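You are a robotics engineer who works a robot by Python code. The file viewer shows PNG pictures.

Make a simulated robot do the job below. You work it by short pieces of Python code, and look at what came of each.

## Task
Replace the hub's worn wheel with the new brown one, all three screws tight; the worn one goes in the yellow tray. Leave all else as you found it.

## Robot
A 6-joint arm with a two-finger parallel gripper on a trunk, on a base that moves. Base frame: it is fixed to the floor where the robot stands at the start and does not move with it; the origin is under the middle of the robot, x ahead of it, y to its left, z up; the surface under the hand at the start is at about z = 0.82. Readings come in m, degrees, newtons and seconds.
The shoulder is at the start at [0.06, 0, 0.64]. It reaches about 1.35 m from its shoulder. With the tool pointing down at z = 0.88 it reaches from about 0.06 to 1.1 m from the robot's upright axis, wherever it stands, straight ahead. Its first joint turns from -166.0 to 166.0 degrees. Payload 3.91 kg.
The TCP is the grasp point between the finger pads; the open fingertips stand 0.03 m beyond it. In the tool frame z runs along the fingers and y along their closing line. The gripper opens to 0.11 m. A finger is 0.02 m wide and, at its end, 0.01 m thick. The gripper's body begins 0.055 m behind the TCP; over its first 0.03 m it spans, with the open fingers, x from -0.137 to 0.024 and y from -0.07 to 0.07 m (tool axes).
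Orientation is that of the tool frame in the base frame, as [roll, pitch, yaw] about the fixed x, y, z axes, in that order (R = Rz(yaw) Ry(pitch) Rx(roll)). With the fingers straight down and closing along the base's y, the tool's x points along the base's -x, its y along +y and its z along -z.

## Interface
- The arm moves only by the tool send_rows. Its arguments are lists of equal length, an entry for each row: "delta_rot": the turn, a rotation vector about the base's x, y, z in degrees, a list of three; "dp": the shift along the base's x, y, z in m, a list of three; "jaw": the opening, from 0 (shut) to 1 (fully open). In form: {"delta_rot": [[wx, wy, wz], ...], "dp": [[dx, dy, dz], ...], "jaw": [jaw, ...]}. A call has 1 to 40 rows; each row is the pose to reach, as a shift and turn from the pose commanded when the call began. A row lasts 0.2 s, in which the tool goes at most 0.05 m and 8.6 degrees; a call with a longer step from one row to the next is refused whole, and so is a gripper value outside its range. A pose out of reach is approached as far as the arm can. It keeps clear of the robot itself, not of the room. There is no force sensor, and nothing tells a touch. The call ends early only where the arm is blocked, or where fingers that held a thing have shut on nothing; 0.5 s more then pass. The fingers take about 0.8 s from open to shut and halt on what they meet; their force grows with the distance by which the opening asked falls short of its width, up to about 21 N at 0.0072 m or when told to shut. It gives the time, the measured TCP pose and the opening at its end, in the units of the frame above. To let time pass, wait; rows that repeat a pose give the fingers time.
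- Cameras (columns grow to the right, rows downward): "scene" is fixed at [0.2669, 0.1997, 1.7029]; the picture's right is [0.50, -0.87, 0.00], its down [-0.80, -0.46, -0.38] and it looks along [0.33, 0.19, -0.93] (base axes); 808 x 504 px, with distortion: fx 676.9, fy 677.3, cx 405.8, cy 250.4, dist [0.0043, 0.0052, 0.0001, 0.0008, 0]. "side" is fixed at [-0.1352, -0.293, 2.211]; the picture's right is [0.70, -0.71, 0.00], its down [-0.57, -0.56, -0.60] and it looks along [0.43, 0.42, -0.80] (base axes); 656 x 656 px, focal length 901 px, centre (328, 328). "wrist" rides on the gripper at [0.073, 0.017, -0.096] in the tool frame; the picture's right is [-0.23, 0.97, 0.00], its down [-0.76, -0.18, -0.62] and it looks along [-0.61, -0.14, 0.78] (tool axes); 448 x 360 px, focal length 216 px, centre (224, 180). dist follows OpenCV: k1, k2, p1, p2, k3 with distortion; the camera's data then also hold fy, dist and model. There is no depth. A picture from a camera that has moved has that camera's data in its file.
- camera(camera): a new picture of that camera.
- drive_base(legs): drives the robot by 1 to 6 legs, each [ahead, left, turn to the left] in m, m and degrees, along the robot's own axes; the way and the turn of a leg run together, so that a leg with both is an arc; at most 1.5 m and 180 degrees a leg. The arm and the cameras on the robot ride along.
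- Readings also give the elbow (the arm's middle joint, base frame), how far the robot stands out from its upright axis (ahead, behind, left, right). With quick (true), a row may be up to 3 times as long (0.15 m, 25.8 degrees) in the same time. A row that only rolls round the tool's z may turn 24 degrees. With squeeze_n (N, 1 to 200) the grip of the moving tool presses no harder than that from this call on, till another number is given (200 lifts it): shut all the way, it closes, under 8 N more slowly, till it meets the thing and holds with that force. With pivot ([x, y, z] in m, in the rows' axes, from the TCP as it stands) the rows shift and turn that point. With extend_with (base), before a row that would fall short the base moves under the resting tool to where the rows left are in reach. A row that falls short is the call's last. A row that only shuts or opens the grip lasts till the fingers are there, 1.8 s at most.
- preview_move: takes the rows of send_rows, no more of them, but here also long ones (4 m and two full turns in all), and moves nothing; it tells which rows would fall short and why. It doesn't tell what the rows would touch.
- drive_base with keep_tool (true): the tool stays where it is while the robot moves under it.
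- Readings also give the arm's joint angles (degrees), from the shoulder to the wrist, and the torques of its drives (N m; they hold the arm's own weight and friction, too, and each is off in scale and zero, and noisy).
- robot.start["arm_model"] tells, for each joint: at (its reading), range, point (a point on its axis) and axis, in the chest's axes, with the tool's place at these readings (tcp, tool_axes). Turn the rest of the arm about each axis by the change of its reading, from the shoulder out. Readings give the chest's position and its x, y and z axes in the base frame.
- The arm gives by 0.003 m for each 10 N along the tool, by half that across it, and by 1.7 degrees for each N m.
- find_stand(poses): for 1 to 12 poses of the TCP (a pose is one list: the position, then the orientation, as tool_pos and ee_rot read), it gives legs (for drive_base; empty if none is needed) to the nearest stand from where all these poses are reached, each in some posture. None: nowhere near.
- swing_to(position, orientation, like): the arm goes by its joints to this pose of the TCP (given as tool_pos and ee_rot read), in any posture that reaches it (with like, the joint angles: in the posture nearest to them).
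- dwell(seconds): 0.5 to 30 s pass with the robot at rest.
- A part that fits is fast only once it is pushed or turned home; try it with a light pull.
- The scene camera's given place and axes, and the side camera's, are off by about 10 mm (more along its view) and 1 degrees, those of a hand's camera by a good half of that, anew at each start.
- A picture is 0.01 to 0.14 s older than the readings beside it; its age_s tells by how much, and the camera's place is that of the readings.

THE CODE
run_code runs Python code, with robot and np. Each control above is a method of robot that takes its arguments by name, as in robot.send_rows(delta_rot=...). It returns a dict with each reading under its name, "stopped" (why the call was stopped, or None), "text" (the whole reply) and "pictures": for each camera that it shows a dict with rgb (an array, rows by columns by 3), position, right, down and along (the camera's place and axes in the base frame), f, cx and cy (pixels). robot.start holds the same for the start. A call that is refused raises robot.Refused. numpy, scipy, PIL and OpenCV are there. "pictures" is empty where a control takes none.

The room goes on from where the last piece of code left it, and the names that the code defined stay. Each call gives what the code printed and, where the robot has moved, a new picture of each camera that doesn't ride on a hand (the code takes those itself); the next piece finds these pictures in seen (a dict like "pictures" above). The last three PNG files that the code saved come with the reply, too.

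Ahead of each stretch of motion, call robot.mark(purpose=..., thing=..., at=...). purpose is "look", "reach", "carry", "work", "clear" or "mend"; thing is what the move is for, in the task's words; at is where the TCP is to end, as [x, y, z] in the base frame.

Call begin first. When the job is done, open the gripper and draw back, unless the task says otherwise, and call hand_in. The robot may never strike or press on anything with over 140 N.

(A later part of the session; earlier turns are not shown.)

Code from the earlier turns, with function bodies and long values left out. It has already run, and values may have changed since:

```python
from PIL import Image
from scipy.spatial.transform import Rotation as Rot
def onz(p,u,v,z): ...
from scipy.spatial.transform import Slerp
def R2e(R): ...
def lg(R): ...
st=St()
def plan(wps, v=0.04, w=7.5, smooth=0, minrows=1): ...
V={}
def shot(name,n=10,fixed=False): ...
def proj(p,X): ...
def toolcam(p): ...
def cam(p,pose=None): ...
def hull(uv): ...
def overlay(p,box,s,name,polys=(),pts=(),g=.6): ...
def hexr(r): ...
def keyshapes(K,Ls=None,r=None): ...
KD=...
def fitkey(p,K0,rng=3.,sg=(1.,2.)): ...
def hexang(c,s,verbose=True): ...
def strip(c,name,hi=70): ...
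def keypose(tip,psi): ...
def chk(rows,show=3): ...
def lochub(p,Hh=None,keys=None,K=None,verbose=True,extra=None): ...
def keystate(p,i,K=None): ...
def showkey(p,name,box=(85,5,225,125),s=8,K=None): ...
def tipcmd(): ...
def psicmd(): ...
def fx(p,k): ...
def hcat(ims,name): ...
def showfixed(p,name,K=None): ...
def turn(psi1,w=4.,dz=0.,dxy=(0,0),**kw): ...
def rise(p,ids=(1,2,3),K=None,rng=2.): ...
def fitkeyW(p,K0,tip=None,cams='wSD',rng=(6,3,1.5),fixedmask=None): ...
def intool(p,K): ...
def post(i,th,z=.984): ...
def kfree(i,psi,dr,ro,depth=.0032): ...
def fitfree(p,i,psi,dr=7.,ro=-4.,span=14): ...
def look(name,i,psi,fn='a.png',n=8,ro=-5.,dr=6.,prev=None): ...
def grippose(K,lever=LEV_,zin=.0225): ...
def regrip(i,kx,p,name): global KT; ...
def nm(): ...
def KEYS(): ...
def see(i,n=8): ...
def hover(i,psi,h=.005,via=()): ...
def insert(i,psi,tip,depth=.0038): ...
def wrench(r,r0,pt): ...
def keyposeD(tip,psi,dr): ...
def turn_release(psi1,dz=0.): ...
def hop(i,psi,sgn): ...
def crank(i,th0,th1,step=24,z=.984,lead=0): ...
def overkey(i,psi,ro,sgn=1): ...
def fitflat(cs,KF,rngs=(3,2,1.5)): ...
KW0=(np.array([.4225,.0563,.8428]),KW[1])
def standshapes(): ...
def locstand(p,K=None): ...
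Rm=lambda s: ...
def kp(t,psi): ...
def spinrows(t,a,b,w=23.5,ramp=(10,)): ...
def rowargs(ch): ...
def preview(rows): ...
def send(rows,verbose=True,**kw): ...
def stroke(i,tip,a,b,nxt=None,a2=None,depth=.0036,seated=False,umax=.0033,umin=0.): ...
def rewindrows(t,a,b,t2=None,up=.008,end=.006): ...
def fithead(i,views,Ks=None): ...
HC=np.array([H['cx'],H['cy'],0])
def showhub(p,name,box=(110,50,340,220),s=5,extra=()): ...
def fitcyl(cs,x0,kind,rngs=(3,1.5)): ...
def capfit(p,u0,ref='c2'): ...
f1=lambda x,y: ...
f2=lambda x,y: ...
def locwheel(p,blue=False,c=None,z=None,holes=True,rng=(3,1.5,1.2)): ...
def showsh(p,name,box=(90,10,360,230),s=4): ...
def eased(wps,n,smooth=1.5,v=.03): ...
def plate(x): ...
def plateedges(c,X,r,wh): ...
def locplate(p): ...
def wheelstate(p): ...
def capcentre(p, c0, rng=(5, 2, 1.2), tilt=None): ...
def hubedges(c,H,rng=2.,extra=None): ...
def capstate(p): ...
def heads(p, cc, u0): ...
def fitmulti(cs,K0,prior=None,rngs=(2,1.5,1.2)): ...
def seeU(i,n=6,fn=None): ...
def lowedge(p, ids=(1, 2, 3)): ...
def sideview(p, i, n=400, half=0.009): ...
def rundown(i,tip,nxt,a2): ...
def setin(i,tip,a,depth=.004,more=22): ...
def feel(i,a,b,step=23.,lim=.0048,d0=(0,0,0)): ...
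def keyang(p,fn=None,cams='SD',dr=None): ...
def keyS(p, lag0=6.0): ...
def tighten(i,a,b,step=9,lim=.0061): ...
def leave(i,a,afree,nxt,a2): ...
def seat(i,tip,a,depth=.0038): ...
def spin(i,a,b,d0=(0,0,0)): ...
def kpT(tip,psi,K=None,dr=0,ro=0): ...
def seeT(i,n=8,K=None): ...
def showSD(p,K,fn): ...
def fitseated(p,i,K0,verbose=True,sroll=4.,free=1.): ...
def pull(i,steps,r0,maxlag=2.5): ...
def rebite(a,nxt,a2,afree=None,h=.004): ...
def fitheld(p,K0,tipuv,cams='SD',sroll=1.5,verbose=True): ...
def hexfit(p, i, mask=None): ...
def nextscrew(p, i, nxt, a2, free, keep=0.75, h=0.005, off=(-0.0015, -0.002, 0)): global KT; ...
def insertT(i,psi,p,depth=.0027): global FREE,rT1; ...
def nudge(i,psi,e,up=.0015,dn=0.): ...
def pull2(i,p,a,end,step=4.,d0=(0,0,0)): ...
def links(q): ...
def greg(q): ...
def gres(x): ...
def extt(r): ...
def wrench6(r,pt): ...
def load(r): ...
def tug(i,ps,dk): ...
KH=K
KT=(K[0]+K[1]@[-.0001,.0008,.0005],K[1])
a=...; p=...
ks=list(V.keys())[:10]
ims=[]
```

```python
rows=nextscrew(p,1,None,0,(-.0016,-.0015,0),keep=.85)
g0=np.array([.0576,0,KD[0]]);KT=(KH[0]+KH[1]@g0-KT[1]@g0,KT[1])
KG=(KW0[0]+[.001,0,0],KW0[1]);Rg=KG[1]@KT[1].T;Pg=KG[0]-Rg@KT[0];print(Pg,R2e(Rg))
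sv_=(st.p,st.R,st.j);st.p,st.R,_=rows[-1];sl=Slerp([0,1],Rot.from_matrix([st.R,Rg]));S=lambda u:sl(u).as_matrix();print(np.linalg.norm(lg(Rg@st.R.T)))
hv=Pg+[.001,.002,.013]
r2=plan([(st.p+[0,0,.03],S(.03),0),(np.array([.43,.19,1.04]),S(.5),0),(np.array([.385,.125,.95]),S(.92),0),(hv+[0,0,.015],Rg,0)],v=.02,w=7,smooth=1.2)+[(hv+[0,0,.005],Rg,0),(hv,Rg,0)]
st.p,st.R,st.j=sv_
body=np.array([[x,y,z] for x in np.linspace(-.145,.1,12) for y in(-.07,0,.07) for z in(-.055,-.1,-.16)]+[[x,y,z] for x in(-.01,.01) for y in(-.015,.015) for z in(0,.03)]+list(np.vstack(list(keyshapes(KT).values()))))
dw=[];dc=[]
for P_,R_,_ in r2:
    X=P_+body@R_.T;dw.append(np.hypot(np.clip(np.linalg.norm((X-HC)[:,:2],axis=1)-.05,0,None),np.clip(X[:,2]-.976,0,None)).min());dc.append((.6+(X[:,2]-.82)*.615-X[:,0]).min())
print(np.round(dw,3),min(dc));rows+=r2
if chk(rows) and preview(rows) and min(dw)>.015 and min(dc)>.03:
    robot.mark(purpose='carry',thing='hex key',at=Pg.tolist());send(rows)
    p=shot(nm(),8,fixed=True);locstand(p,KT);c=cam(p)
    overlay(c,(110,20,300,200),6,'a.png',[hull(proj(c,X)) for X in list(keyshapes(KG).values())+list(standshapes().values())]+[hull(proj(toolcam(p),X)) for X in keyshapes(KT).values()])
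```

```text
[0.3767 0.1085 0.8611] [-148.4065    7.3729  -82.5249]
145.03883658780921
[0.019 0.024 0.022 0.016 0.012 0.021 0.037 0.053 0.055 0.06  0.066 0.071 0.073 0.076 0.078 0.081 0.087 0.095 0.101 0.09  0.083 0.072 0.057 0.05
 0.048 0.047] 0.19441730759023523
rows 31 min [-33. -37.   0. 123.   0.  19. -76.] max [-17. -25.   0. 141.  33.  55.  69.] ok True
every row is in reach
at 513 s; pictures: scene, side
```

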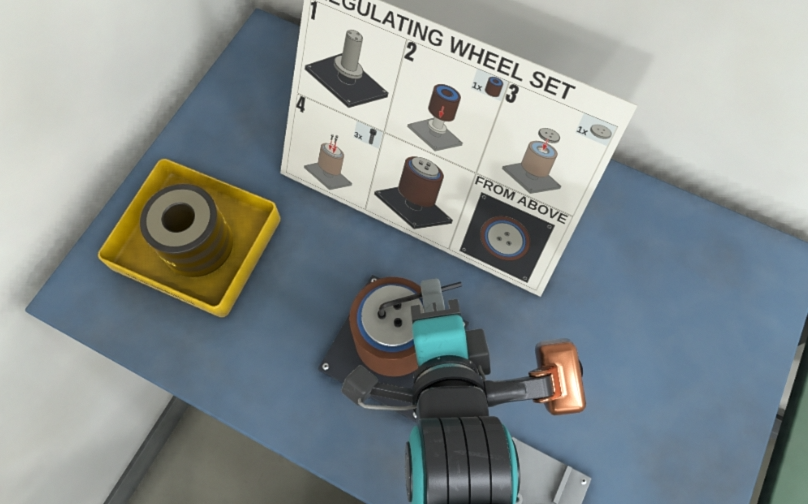

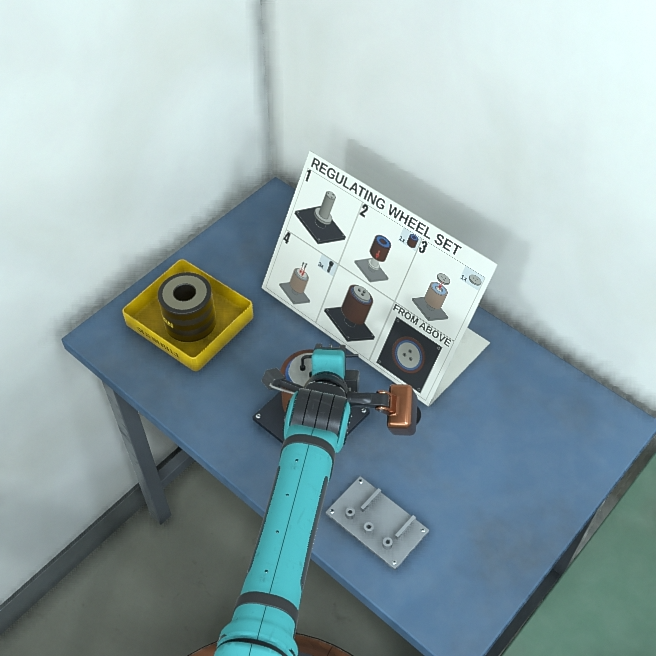

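```python
rows=rows[:5]
sv_=(st.p,st.R,st.j);st.p,st.R,_=rows[-1]
r2=plan([(st.p+[0,0,.04],S(.03),0),(np.array([.43,.18,1.06]),S(.5),0),(np.array([.385,.122,.95]),S(.92),0),(hv+[0,0,.015],Rg,0)],v=.022,w=7,smooth=1.2)+[(hv+[0,0,.005],Rg,0),(hv,Rg,0)]
st.p,st.R,st.j=sv_
dw=[np.hypot(np.clip(np.linalg.norm((X-HC)[:,:2],axis=1)-.05,0,None),np.clip(X[:,2]-.976,0,None)).min() for X in [P_+body@R_.T for P_,R_,_ in r2]];print(min(dw));rows+=r2
if chk(rows) and preview(rows) and min(dw)>.015:
    robot.mark(purpose='carry',thing='hex key',at=Pg.tolist());send(rows)
    p=shot(nm(),8,fixed=True);locstand(p,KT);c=cam(p)
    overlay(c,(110,20,300,200),6,'a.png',[hull(proj(c,X)) for X in list(keyshapes(KG).values())+list(standshapes().values())]+[hull(proj(toolcam(p),X)) for X in keyshapes(KT).values()])
```

```text
0.022445581604098597
rows 31 min [-33. -37.   0. 121.   0.  19. -76.] max [-16. -25.   0. 141.  33.  57.  69.] ok True
every row is in reach
t 519.9 pos [0.3765, 0.1095, 0.8724] err mm [-1.2 -1.  -1.7] deg [0.13 0.01 0.02] gap 0.0044 q [-18.8, -36.5, 0.0, 141.5, 0.5, 42.7, -76.9] tau [-1.4, 11.23, 1.16, -22.12, 0.06, -0.78, -0.16]
stand loc-meas [-0.14 -0.47 -0.22  0.16  0.04  0.07] rms 0.26 loc-cmd [-0.89 -1.82 -0.72]
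at 520 s; pictures: scene, side, a.png
```

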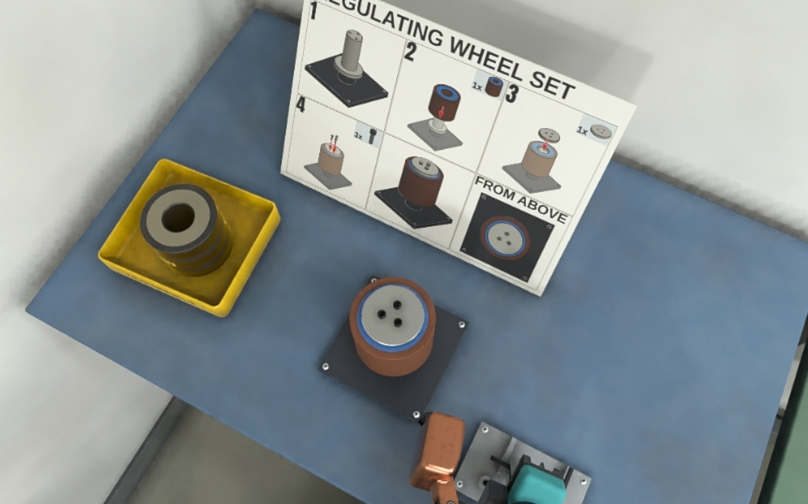

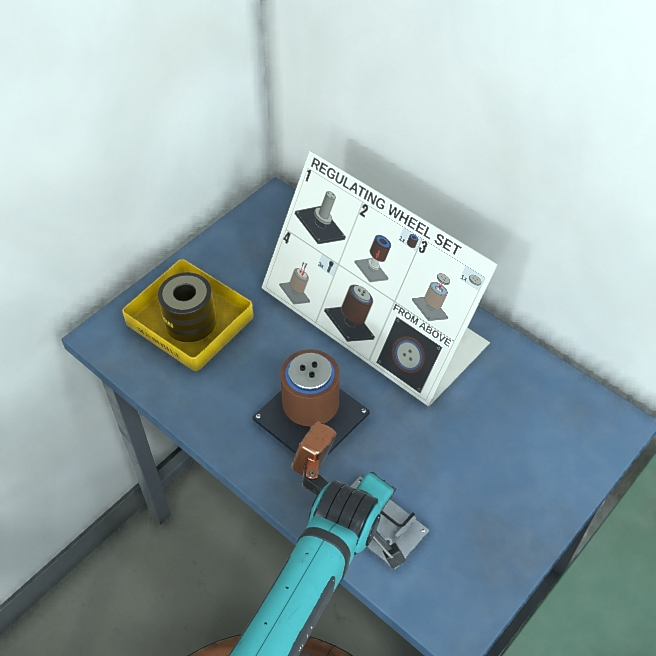

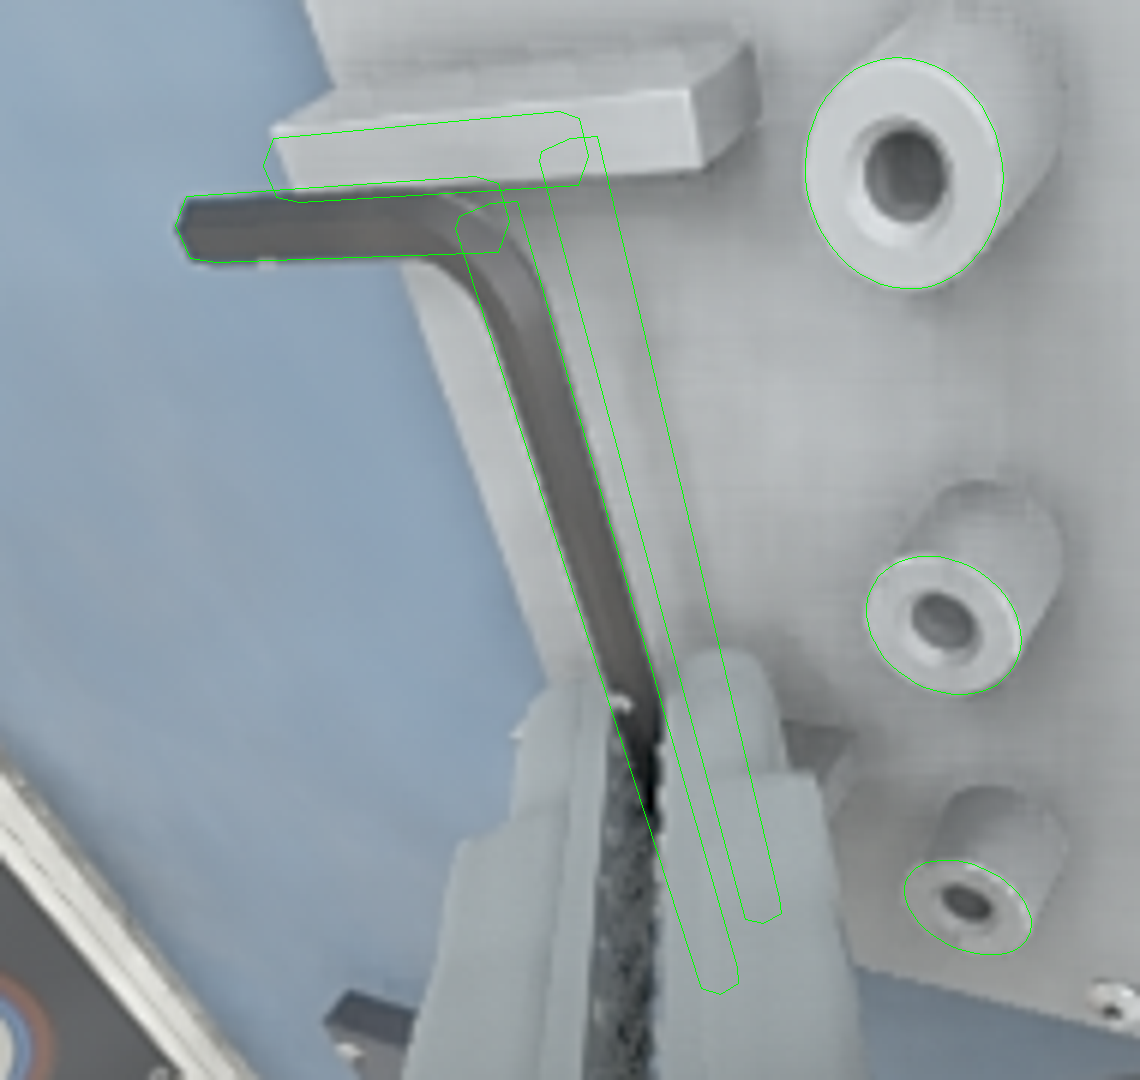

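```python
c4=cam(V['w4']);rb=[onz(c4,90+x/4-.5,20+y/4-.5,.8403) for x,y in((430,416),(540,419),(432,438))];print(rb)
c=cam(p);r1=[onz(c,110+x/6-.5,20+y/6-.5,.8403) for x,y in((270,127),(688,88),(703,170))];print(r1)
inK=lambda X:((np.array(X)-KG[0])@KG[1]*1e3).round(1)
print('rib1',inK(r1)[:,0],'rib2',inK(rb)[:,0]);fp=Pg+np.array([[x,y,.03] for x in(-.01,.01) for y in(-.0165,.0165)])@Rg.T;print('fingertips',inK(fp),fp[:,2])
off=p['loc'][0]-p['cp']
if inK(fp)[:,0].max()<inK(rb)[:2,0].min()-1.5:
    robot.mark(purpose='carry',thing='hex key',at=Pg.tolist())
    send(eased([(Pg-off+[0,-.0004,.0008],Rg,0)],4,smooth=0,v=.005))
    p=shot(nm(),8,fixed=True);locstand(p,KT);c=cam(p);print((p['loc'][0]-Pg)*1e3,wrench6(st.r,Pg).round(1))
    overlay(c,(110,20,300,200),6,'a.png',[hull(proj(c,X)) for X in list(keyshapes(KG).values())+list(standshapes().values())])
```

```text
[array([0.4217, 0.1277, 0.8403]), array([0.3912, 0.1261, 0.8403]), array([0.423 , 0.1336, 0.8403])]
[array([0.4259, 0.0534, 0.8403]), array([0.3799, 0.0513, 0.8403]), array([0.3797, 0.0571, 0.8403])]
rib1 [-3.  -2.8  3. ] rib2 [71.4 71.4 77.2]
fingertips [[68.9 -2.8 15.3]
 [68.9 14.4 43.5]
 [49.2 -0.2 13.8]
 [49.2 16.9 42. ]] [0.8456 0.8284 0.843  0.8259]
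t 521.2 pos [0.3768, 0.1068, 0.8617] err mm [-0.8 -3.1 -0.9] deg [ 0.14 -0.09  0.01] gap 0.0044 q [-18.3, -36.3, 0.0, 142.6, 0.9, 41.3, -77.5] tau [-2.27, 10.65, 1.12, -22.54, 0.03, -0.55, -0.11]
stand loc-meas [ 1.06  0.08 -0.61  0.2   0.05  0.01] rms 0.28 loc-cmd [ 0.13 -2.69 -0.96]
[ 1.0276 -1.2754  0.5569] [ 0.8  0.  -1.1  0.1 -0.   0. ]
at 521 s; pictures: scene, side, a.png
```

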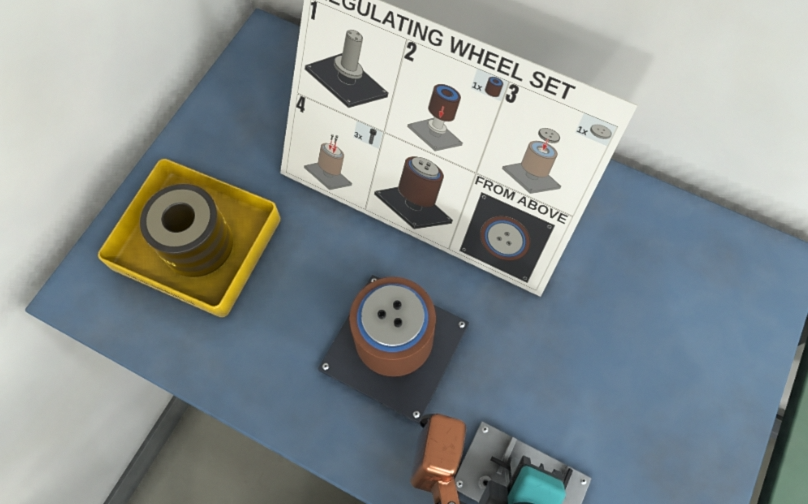

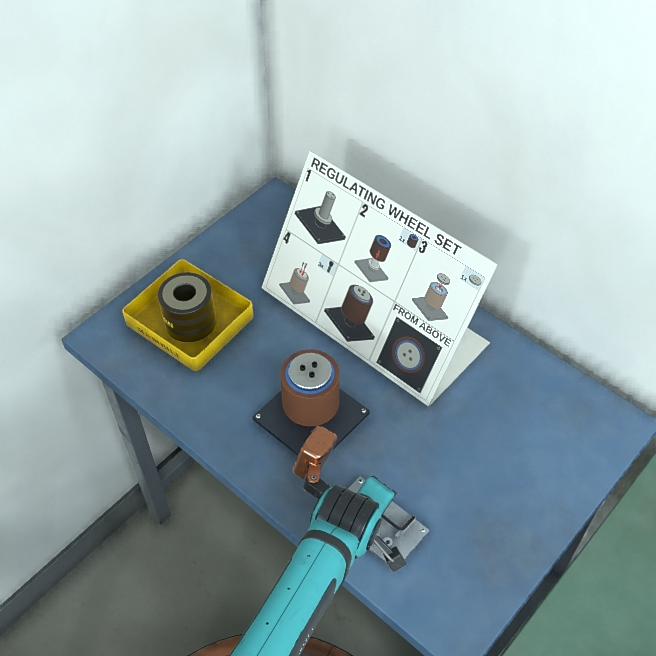

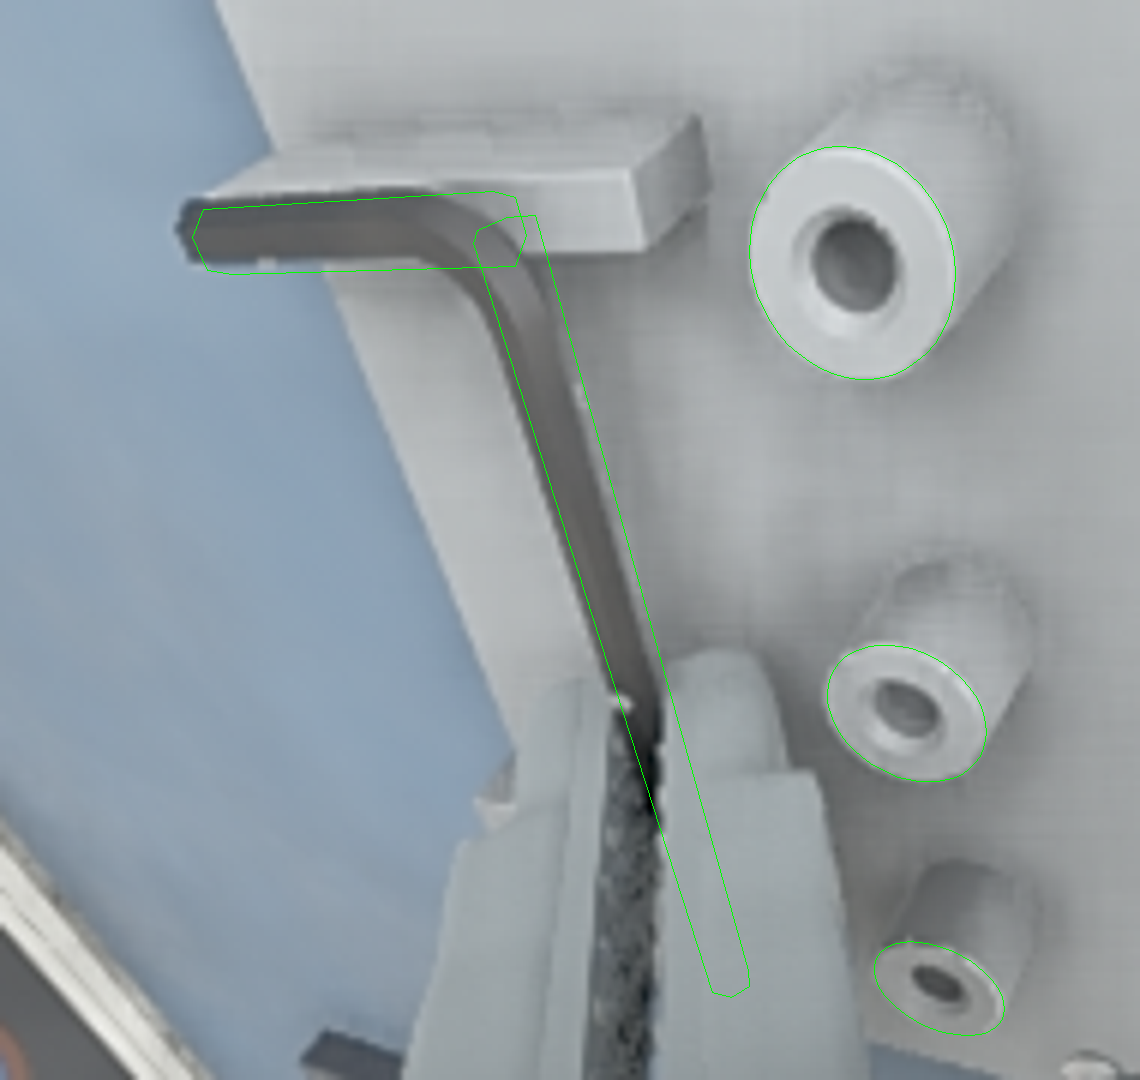

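```python
P0=st.p+[0,.0004,0];z=Rg[:,2];end=np.array([.29,.07,1.06])
robot.mark(purpose='clear',thing='hex key',at=end.tolist())
send([(st.p,Rg,.118)],verbose=False)
rows=[(P0-z*.004,Rg,.118),(P0-z*.012,Rg,.118),(P0-z*.026,Rg,.118),(P0-z*.048,Rg,.2)]
a=P0-z*.048
rows+=[(a+(end-a)*s,Rg,min(1,.2+1.3*s)) for s in(.18,.38,.58,.76,.89,.97,1)]
assert chk(rows) and preview(rows)
send(rows)
p=shot('end',6,fixed=True);overlay(p,(0,0,448,300),3,'a.png')
ims=[]
for k,box in(('S',(300,250,620,504)),('D',(230,330,450,590))):
    c=fx(p,k);ims.append(overlay(c,box,3,None,[hull(proj(c,X)) for X in keyshapes(KW0).values()],g=.8))
hcat(ims,'b.png')
s0=robot.start['pictures']
Image.fromarray(np.vstack([np.hstack([s0['scene']['rgb'],p['scene']['rgb']]),np.pad(np.hstack([s0['side']['rgb'],p['side']['rgb']])[120:],((0,0),(152,152),(0,0)))])).save('c.png')
```

```text
rows 11 min [-19. -46.   0. 125.   0.  42. -80.] max [-15. -36.   0. 142.   2.  69. -76.] ok True
every row is in reach
t 525.3 pos [0.2897, 0.0698, 1.0614] err mm [-0.3 -0.2  1.4] deg [0.01 0.1  0.14] gap 0.1098 q [-14.6, -46.3, 0.0, 125.1, 2.7, 69.1, -81.2] tau [-2.21, 21.33, 1.09, -20.78, 0.16, -0.72, -0.14]
at 525 s; pictures: scene, side, a.png, b.png, c.png
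```

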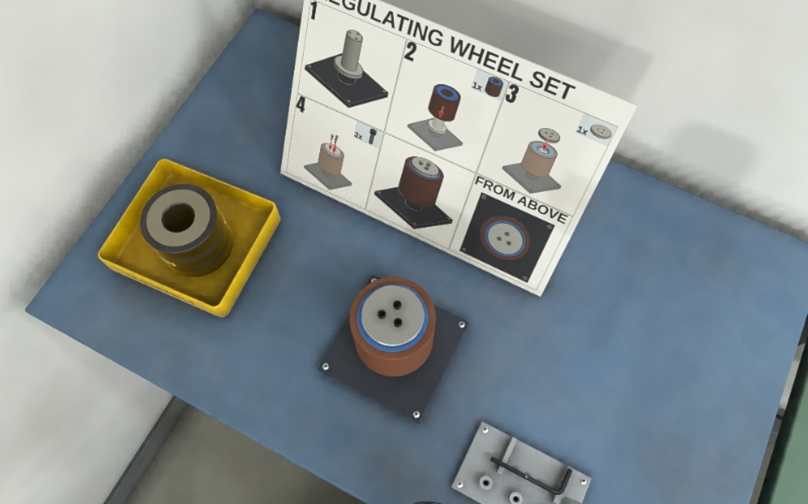

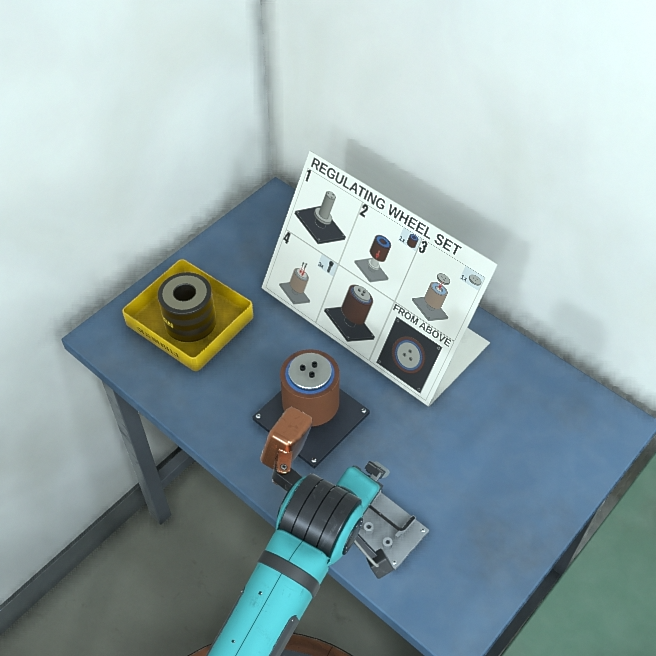

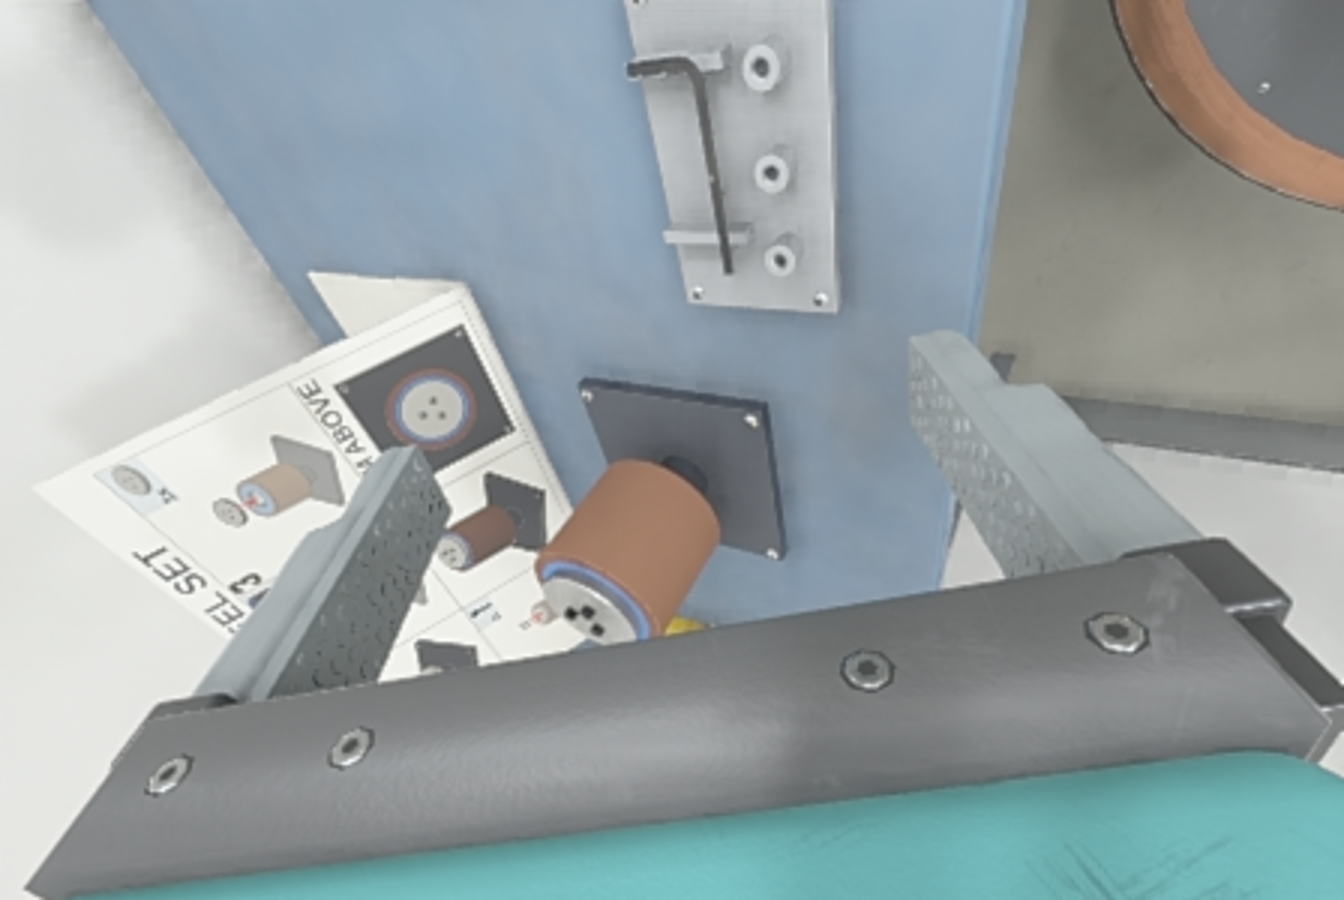

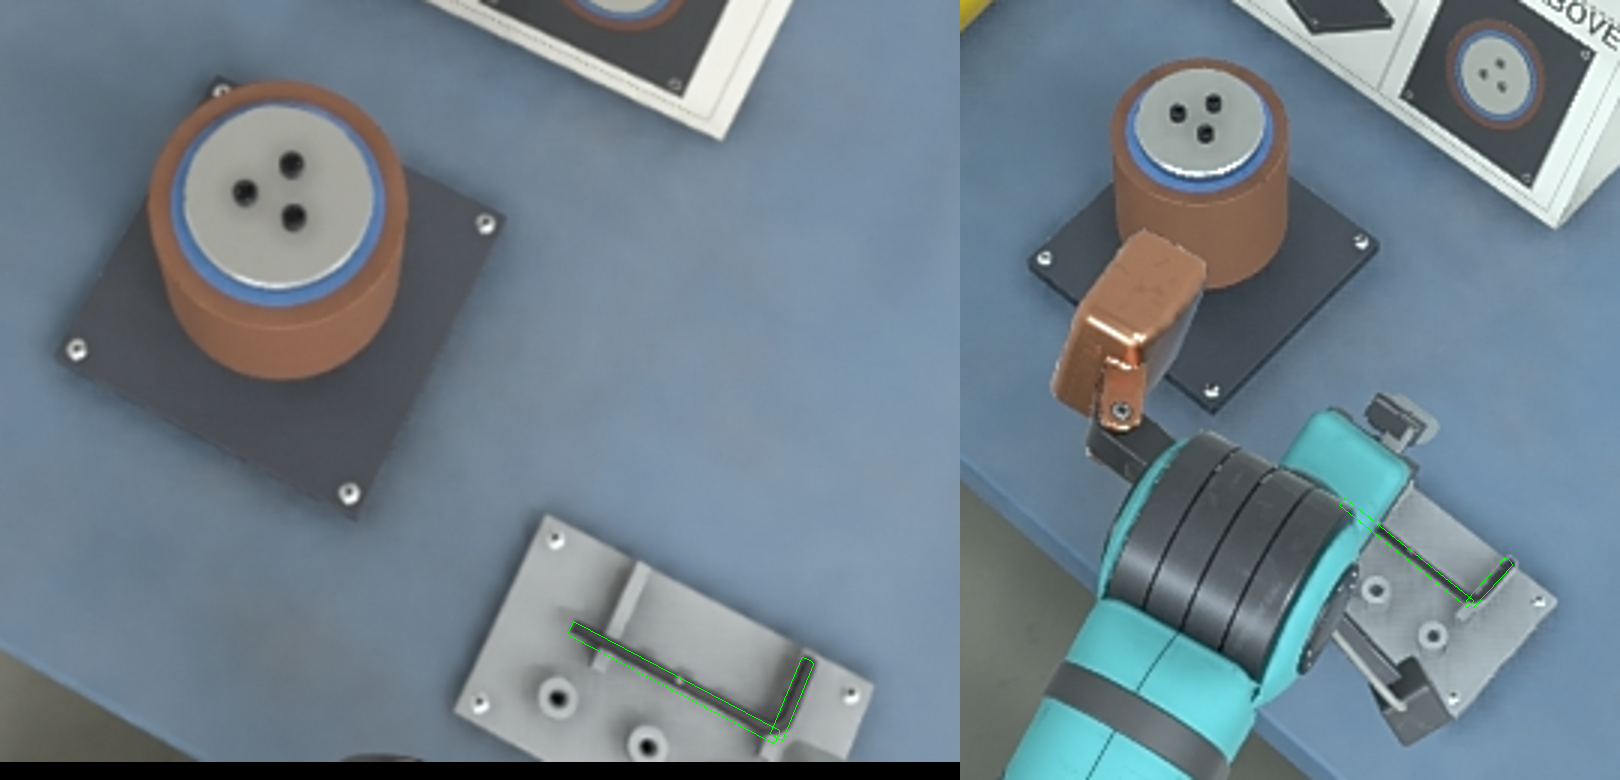

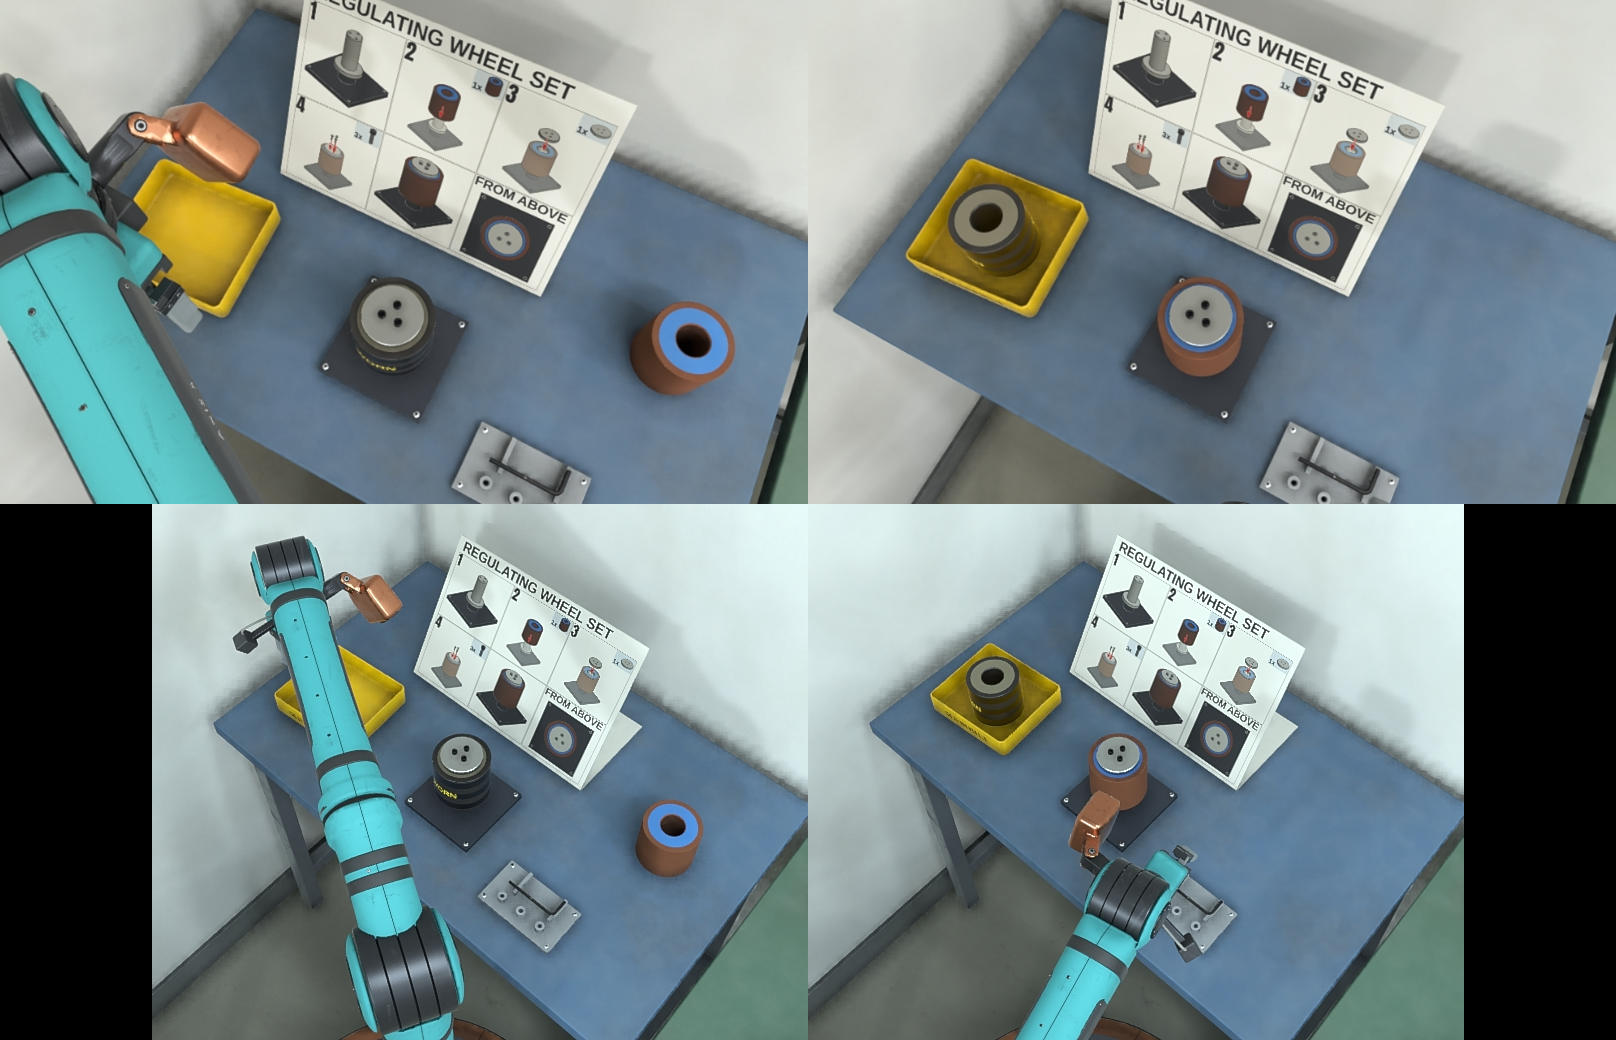

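Request:
hand_in()

```text
Handed in.
```

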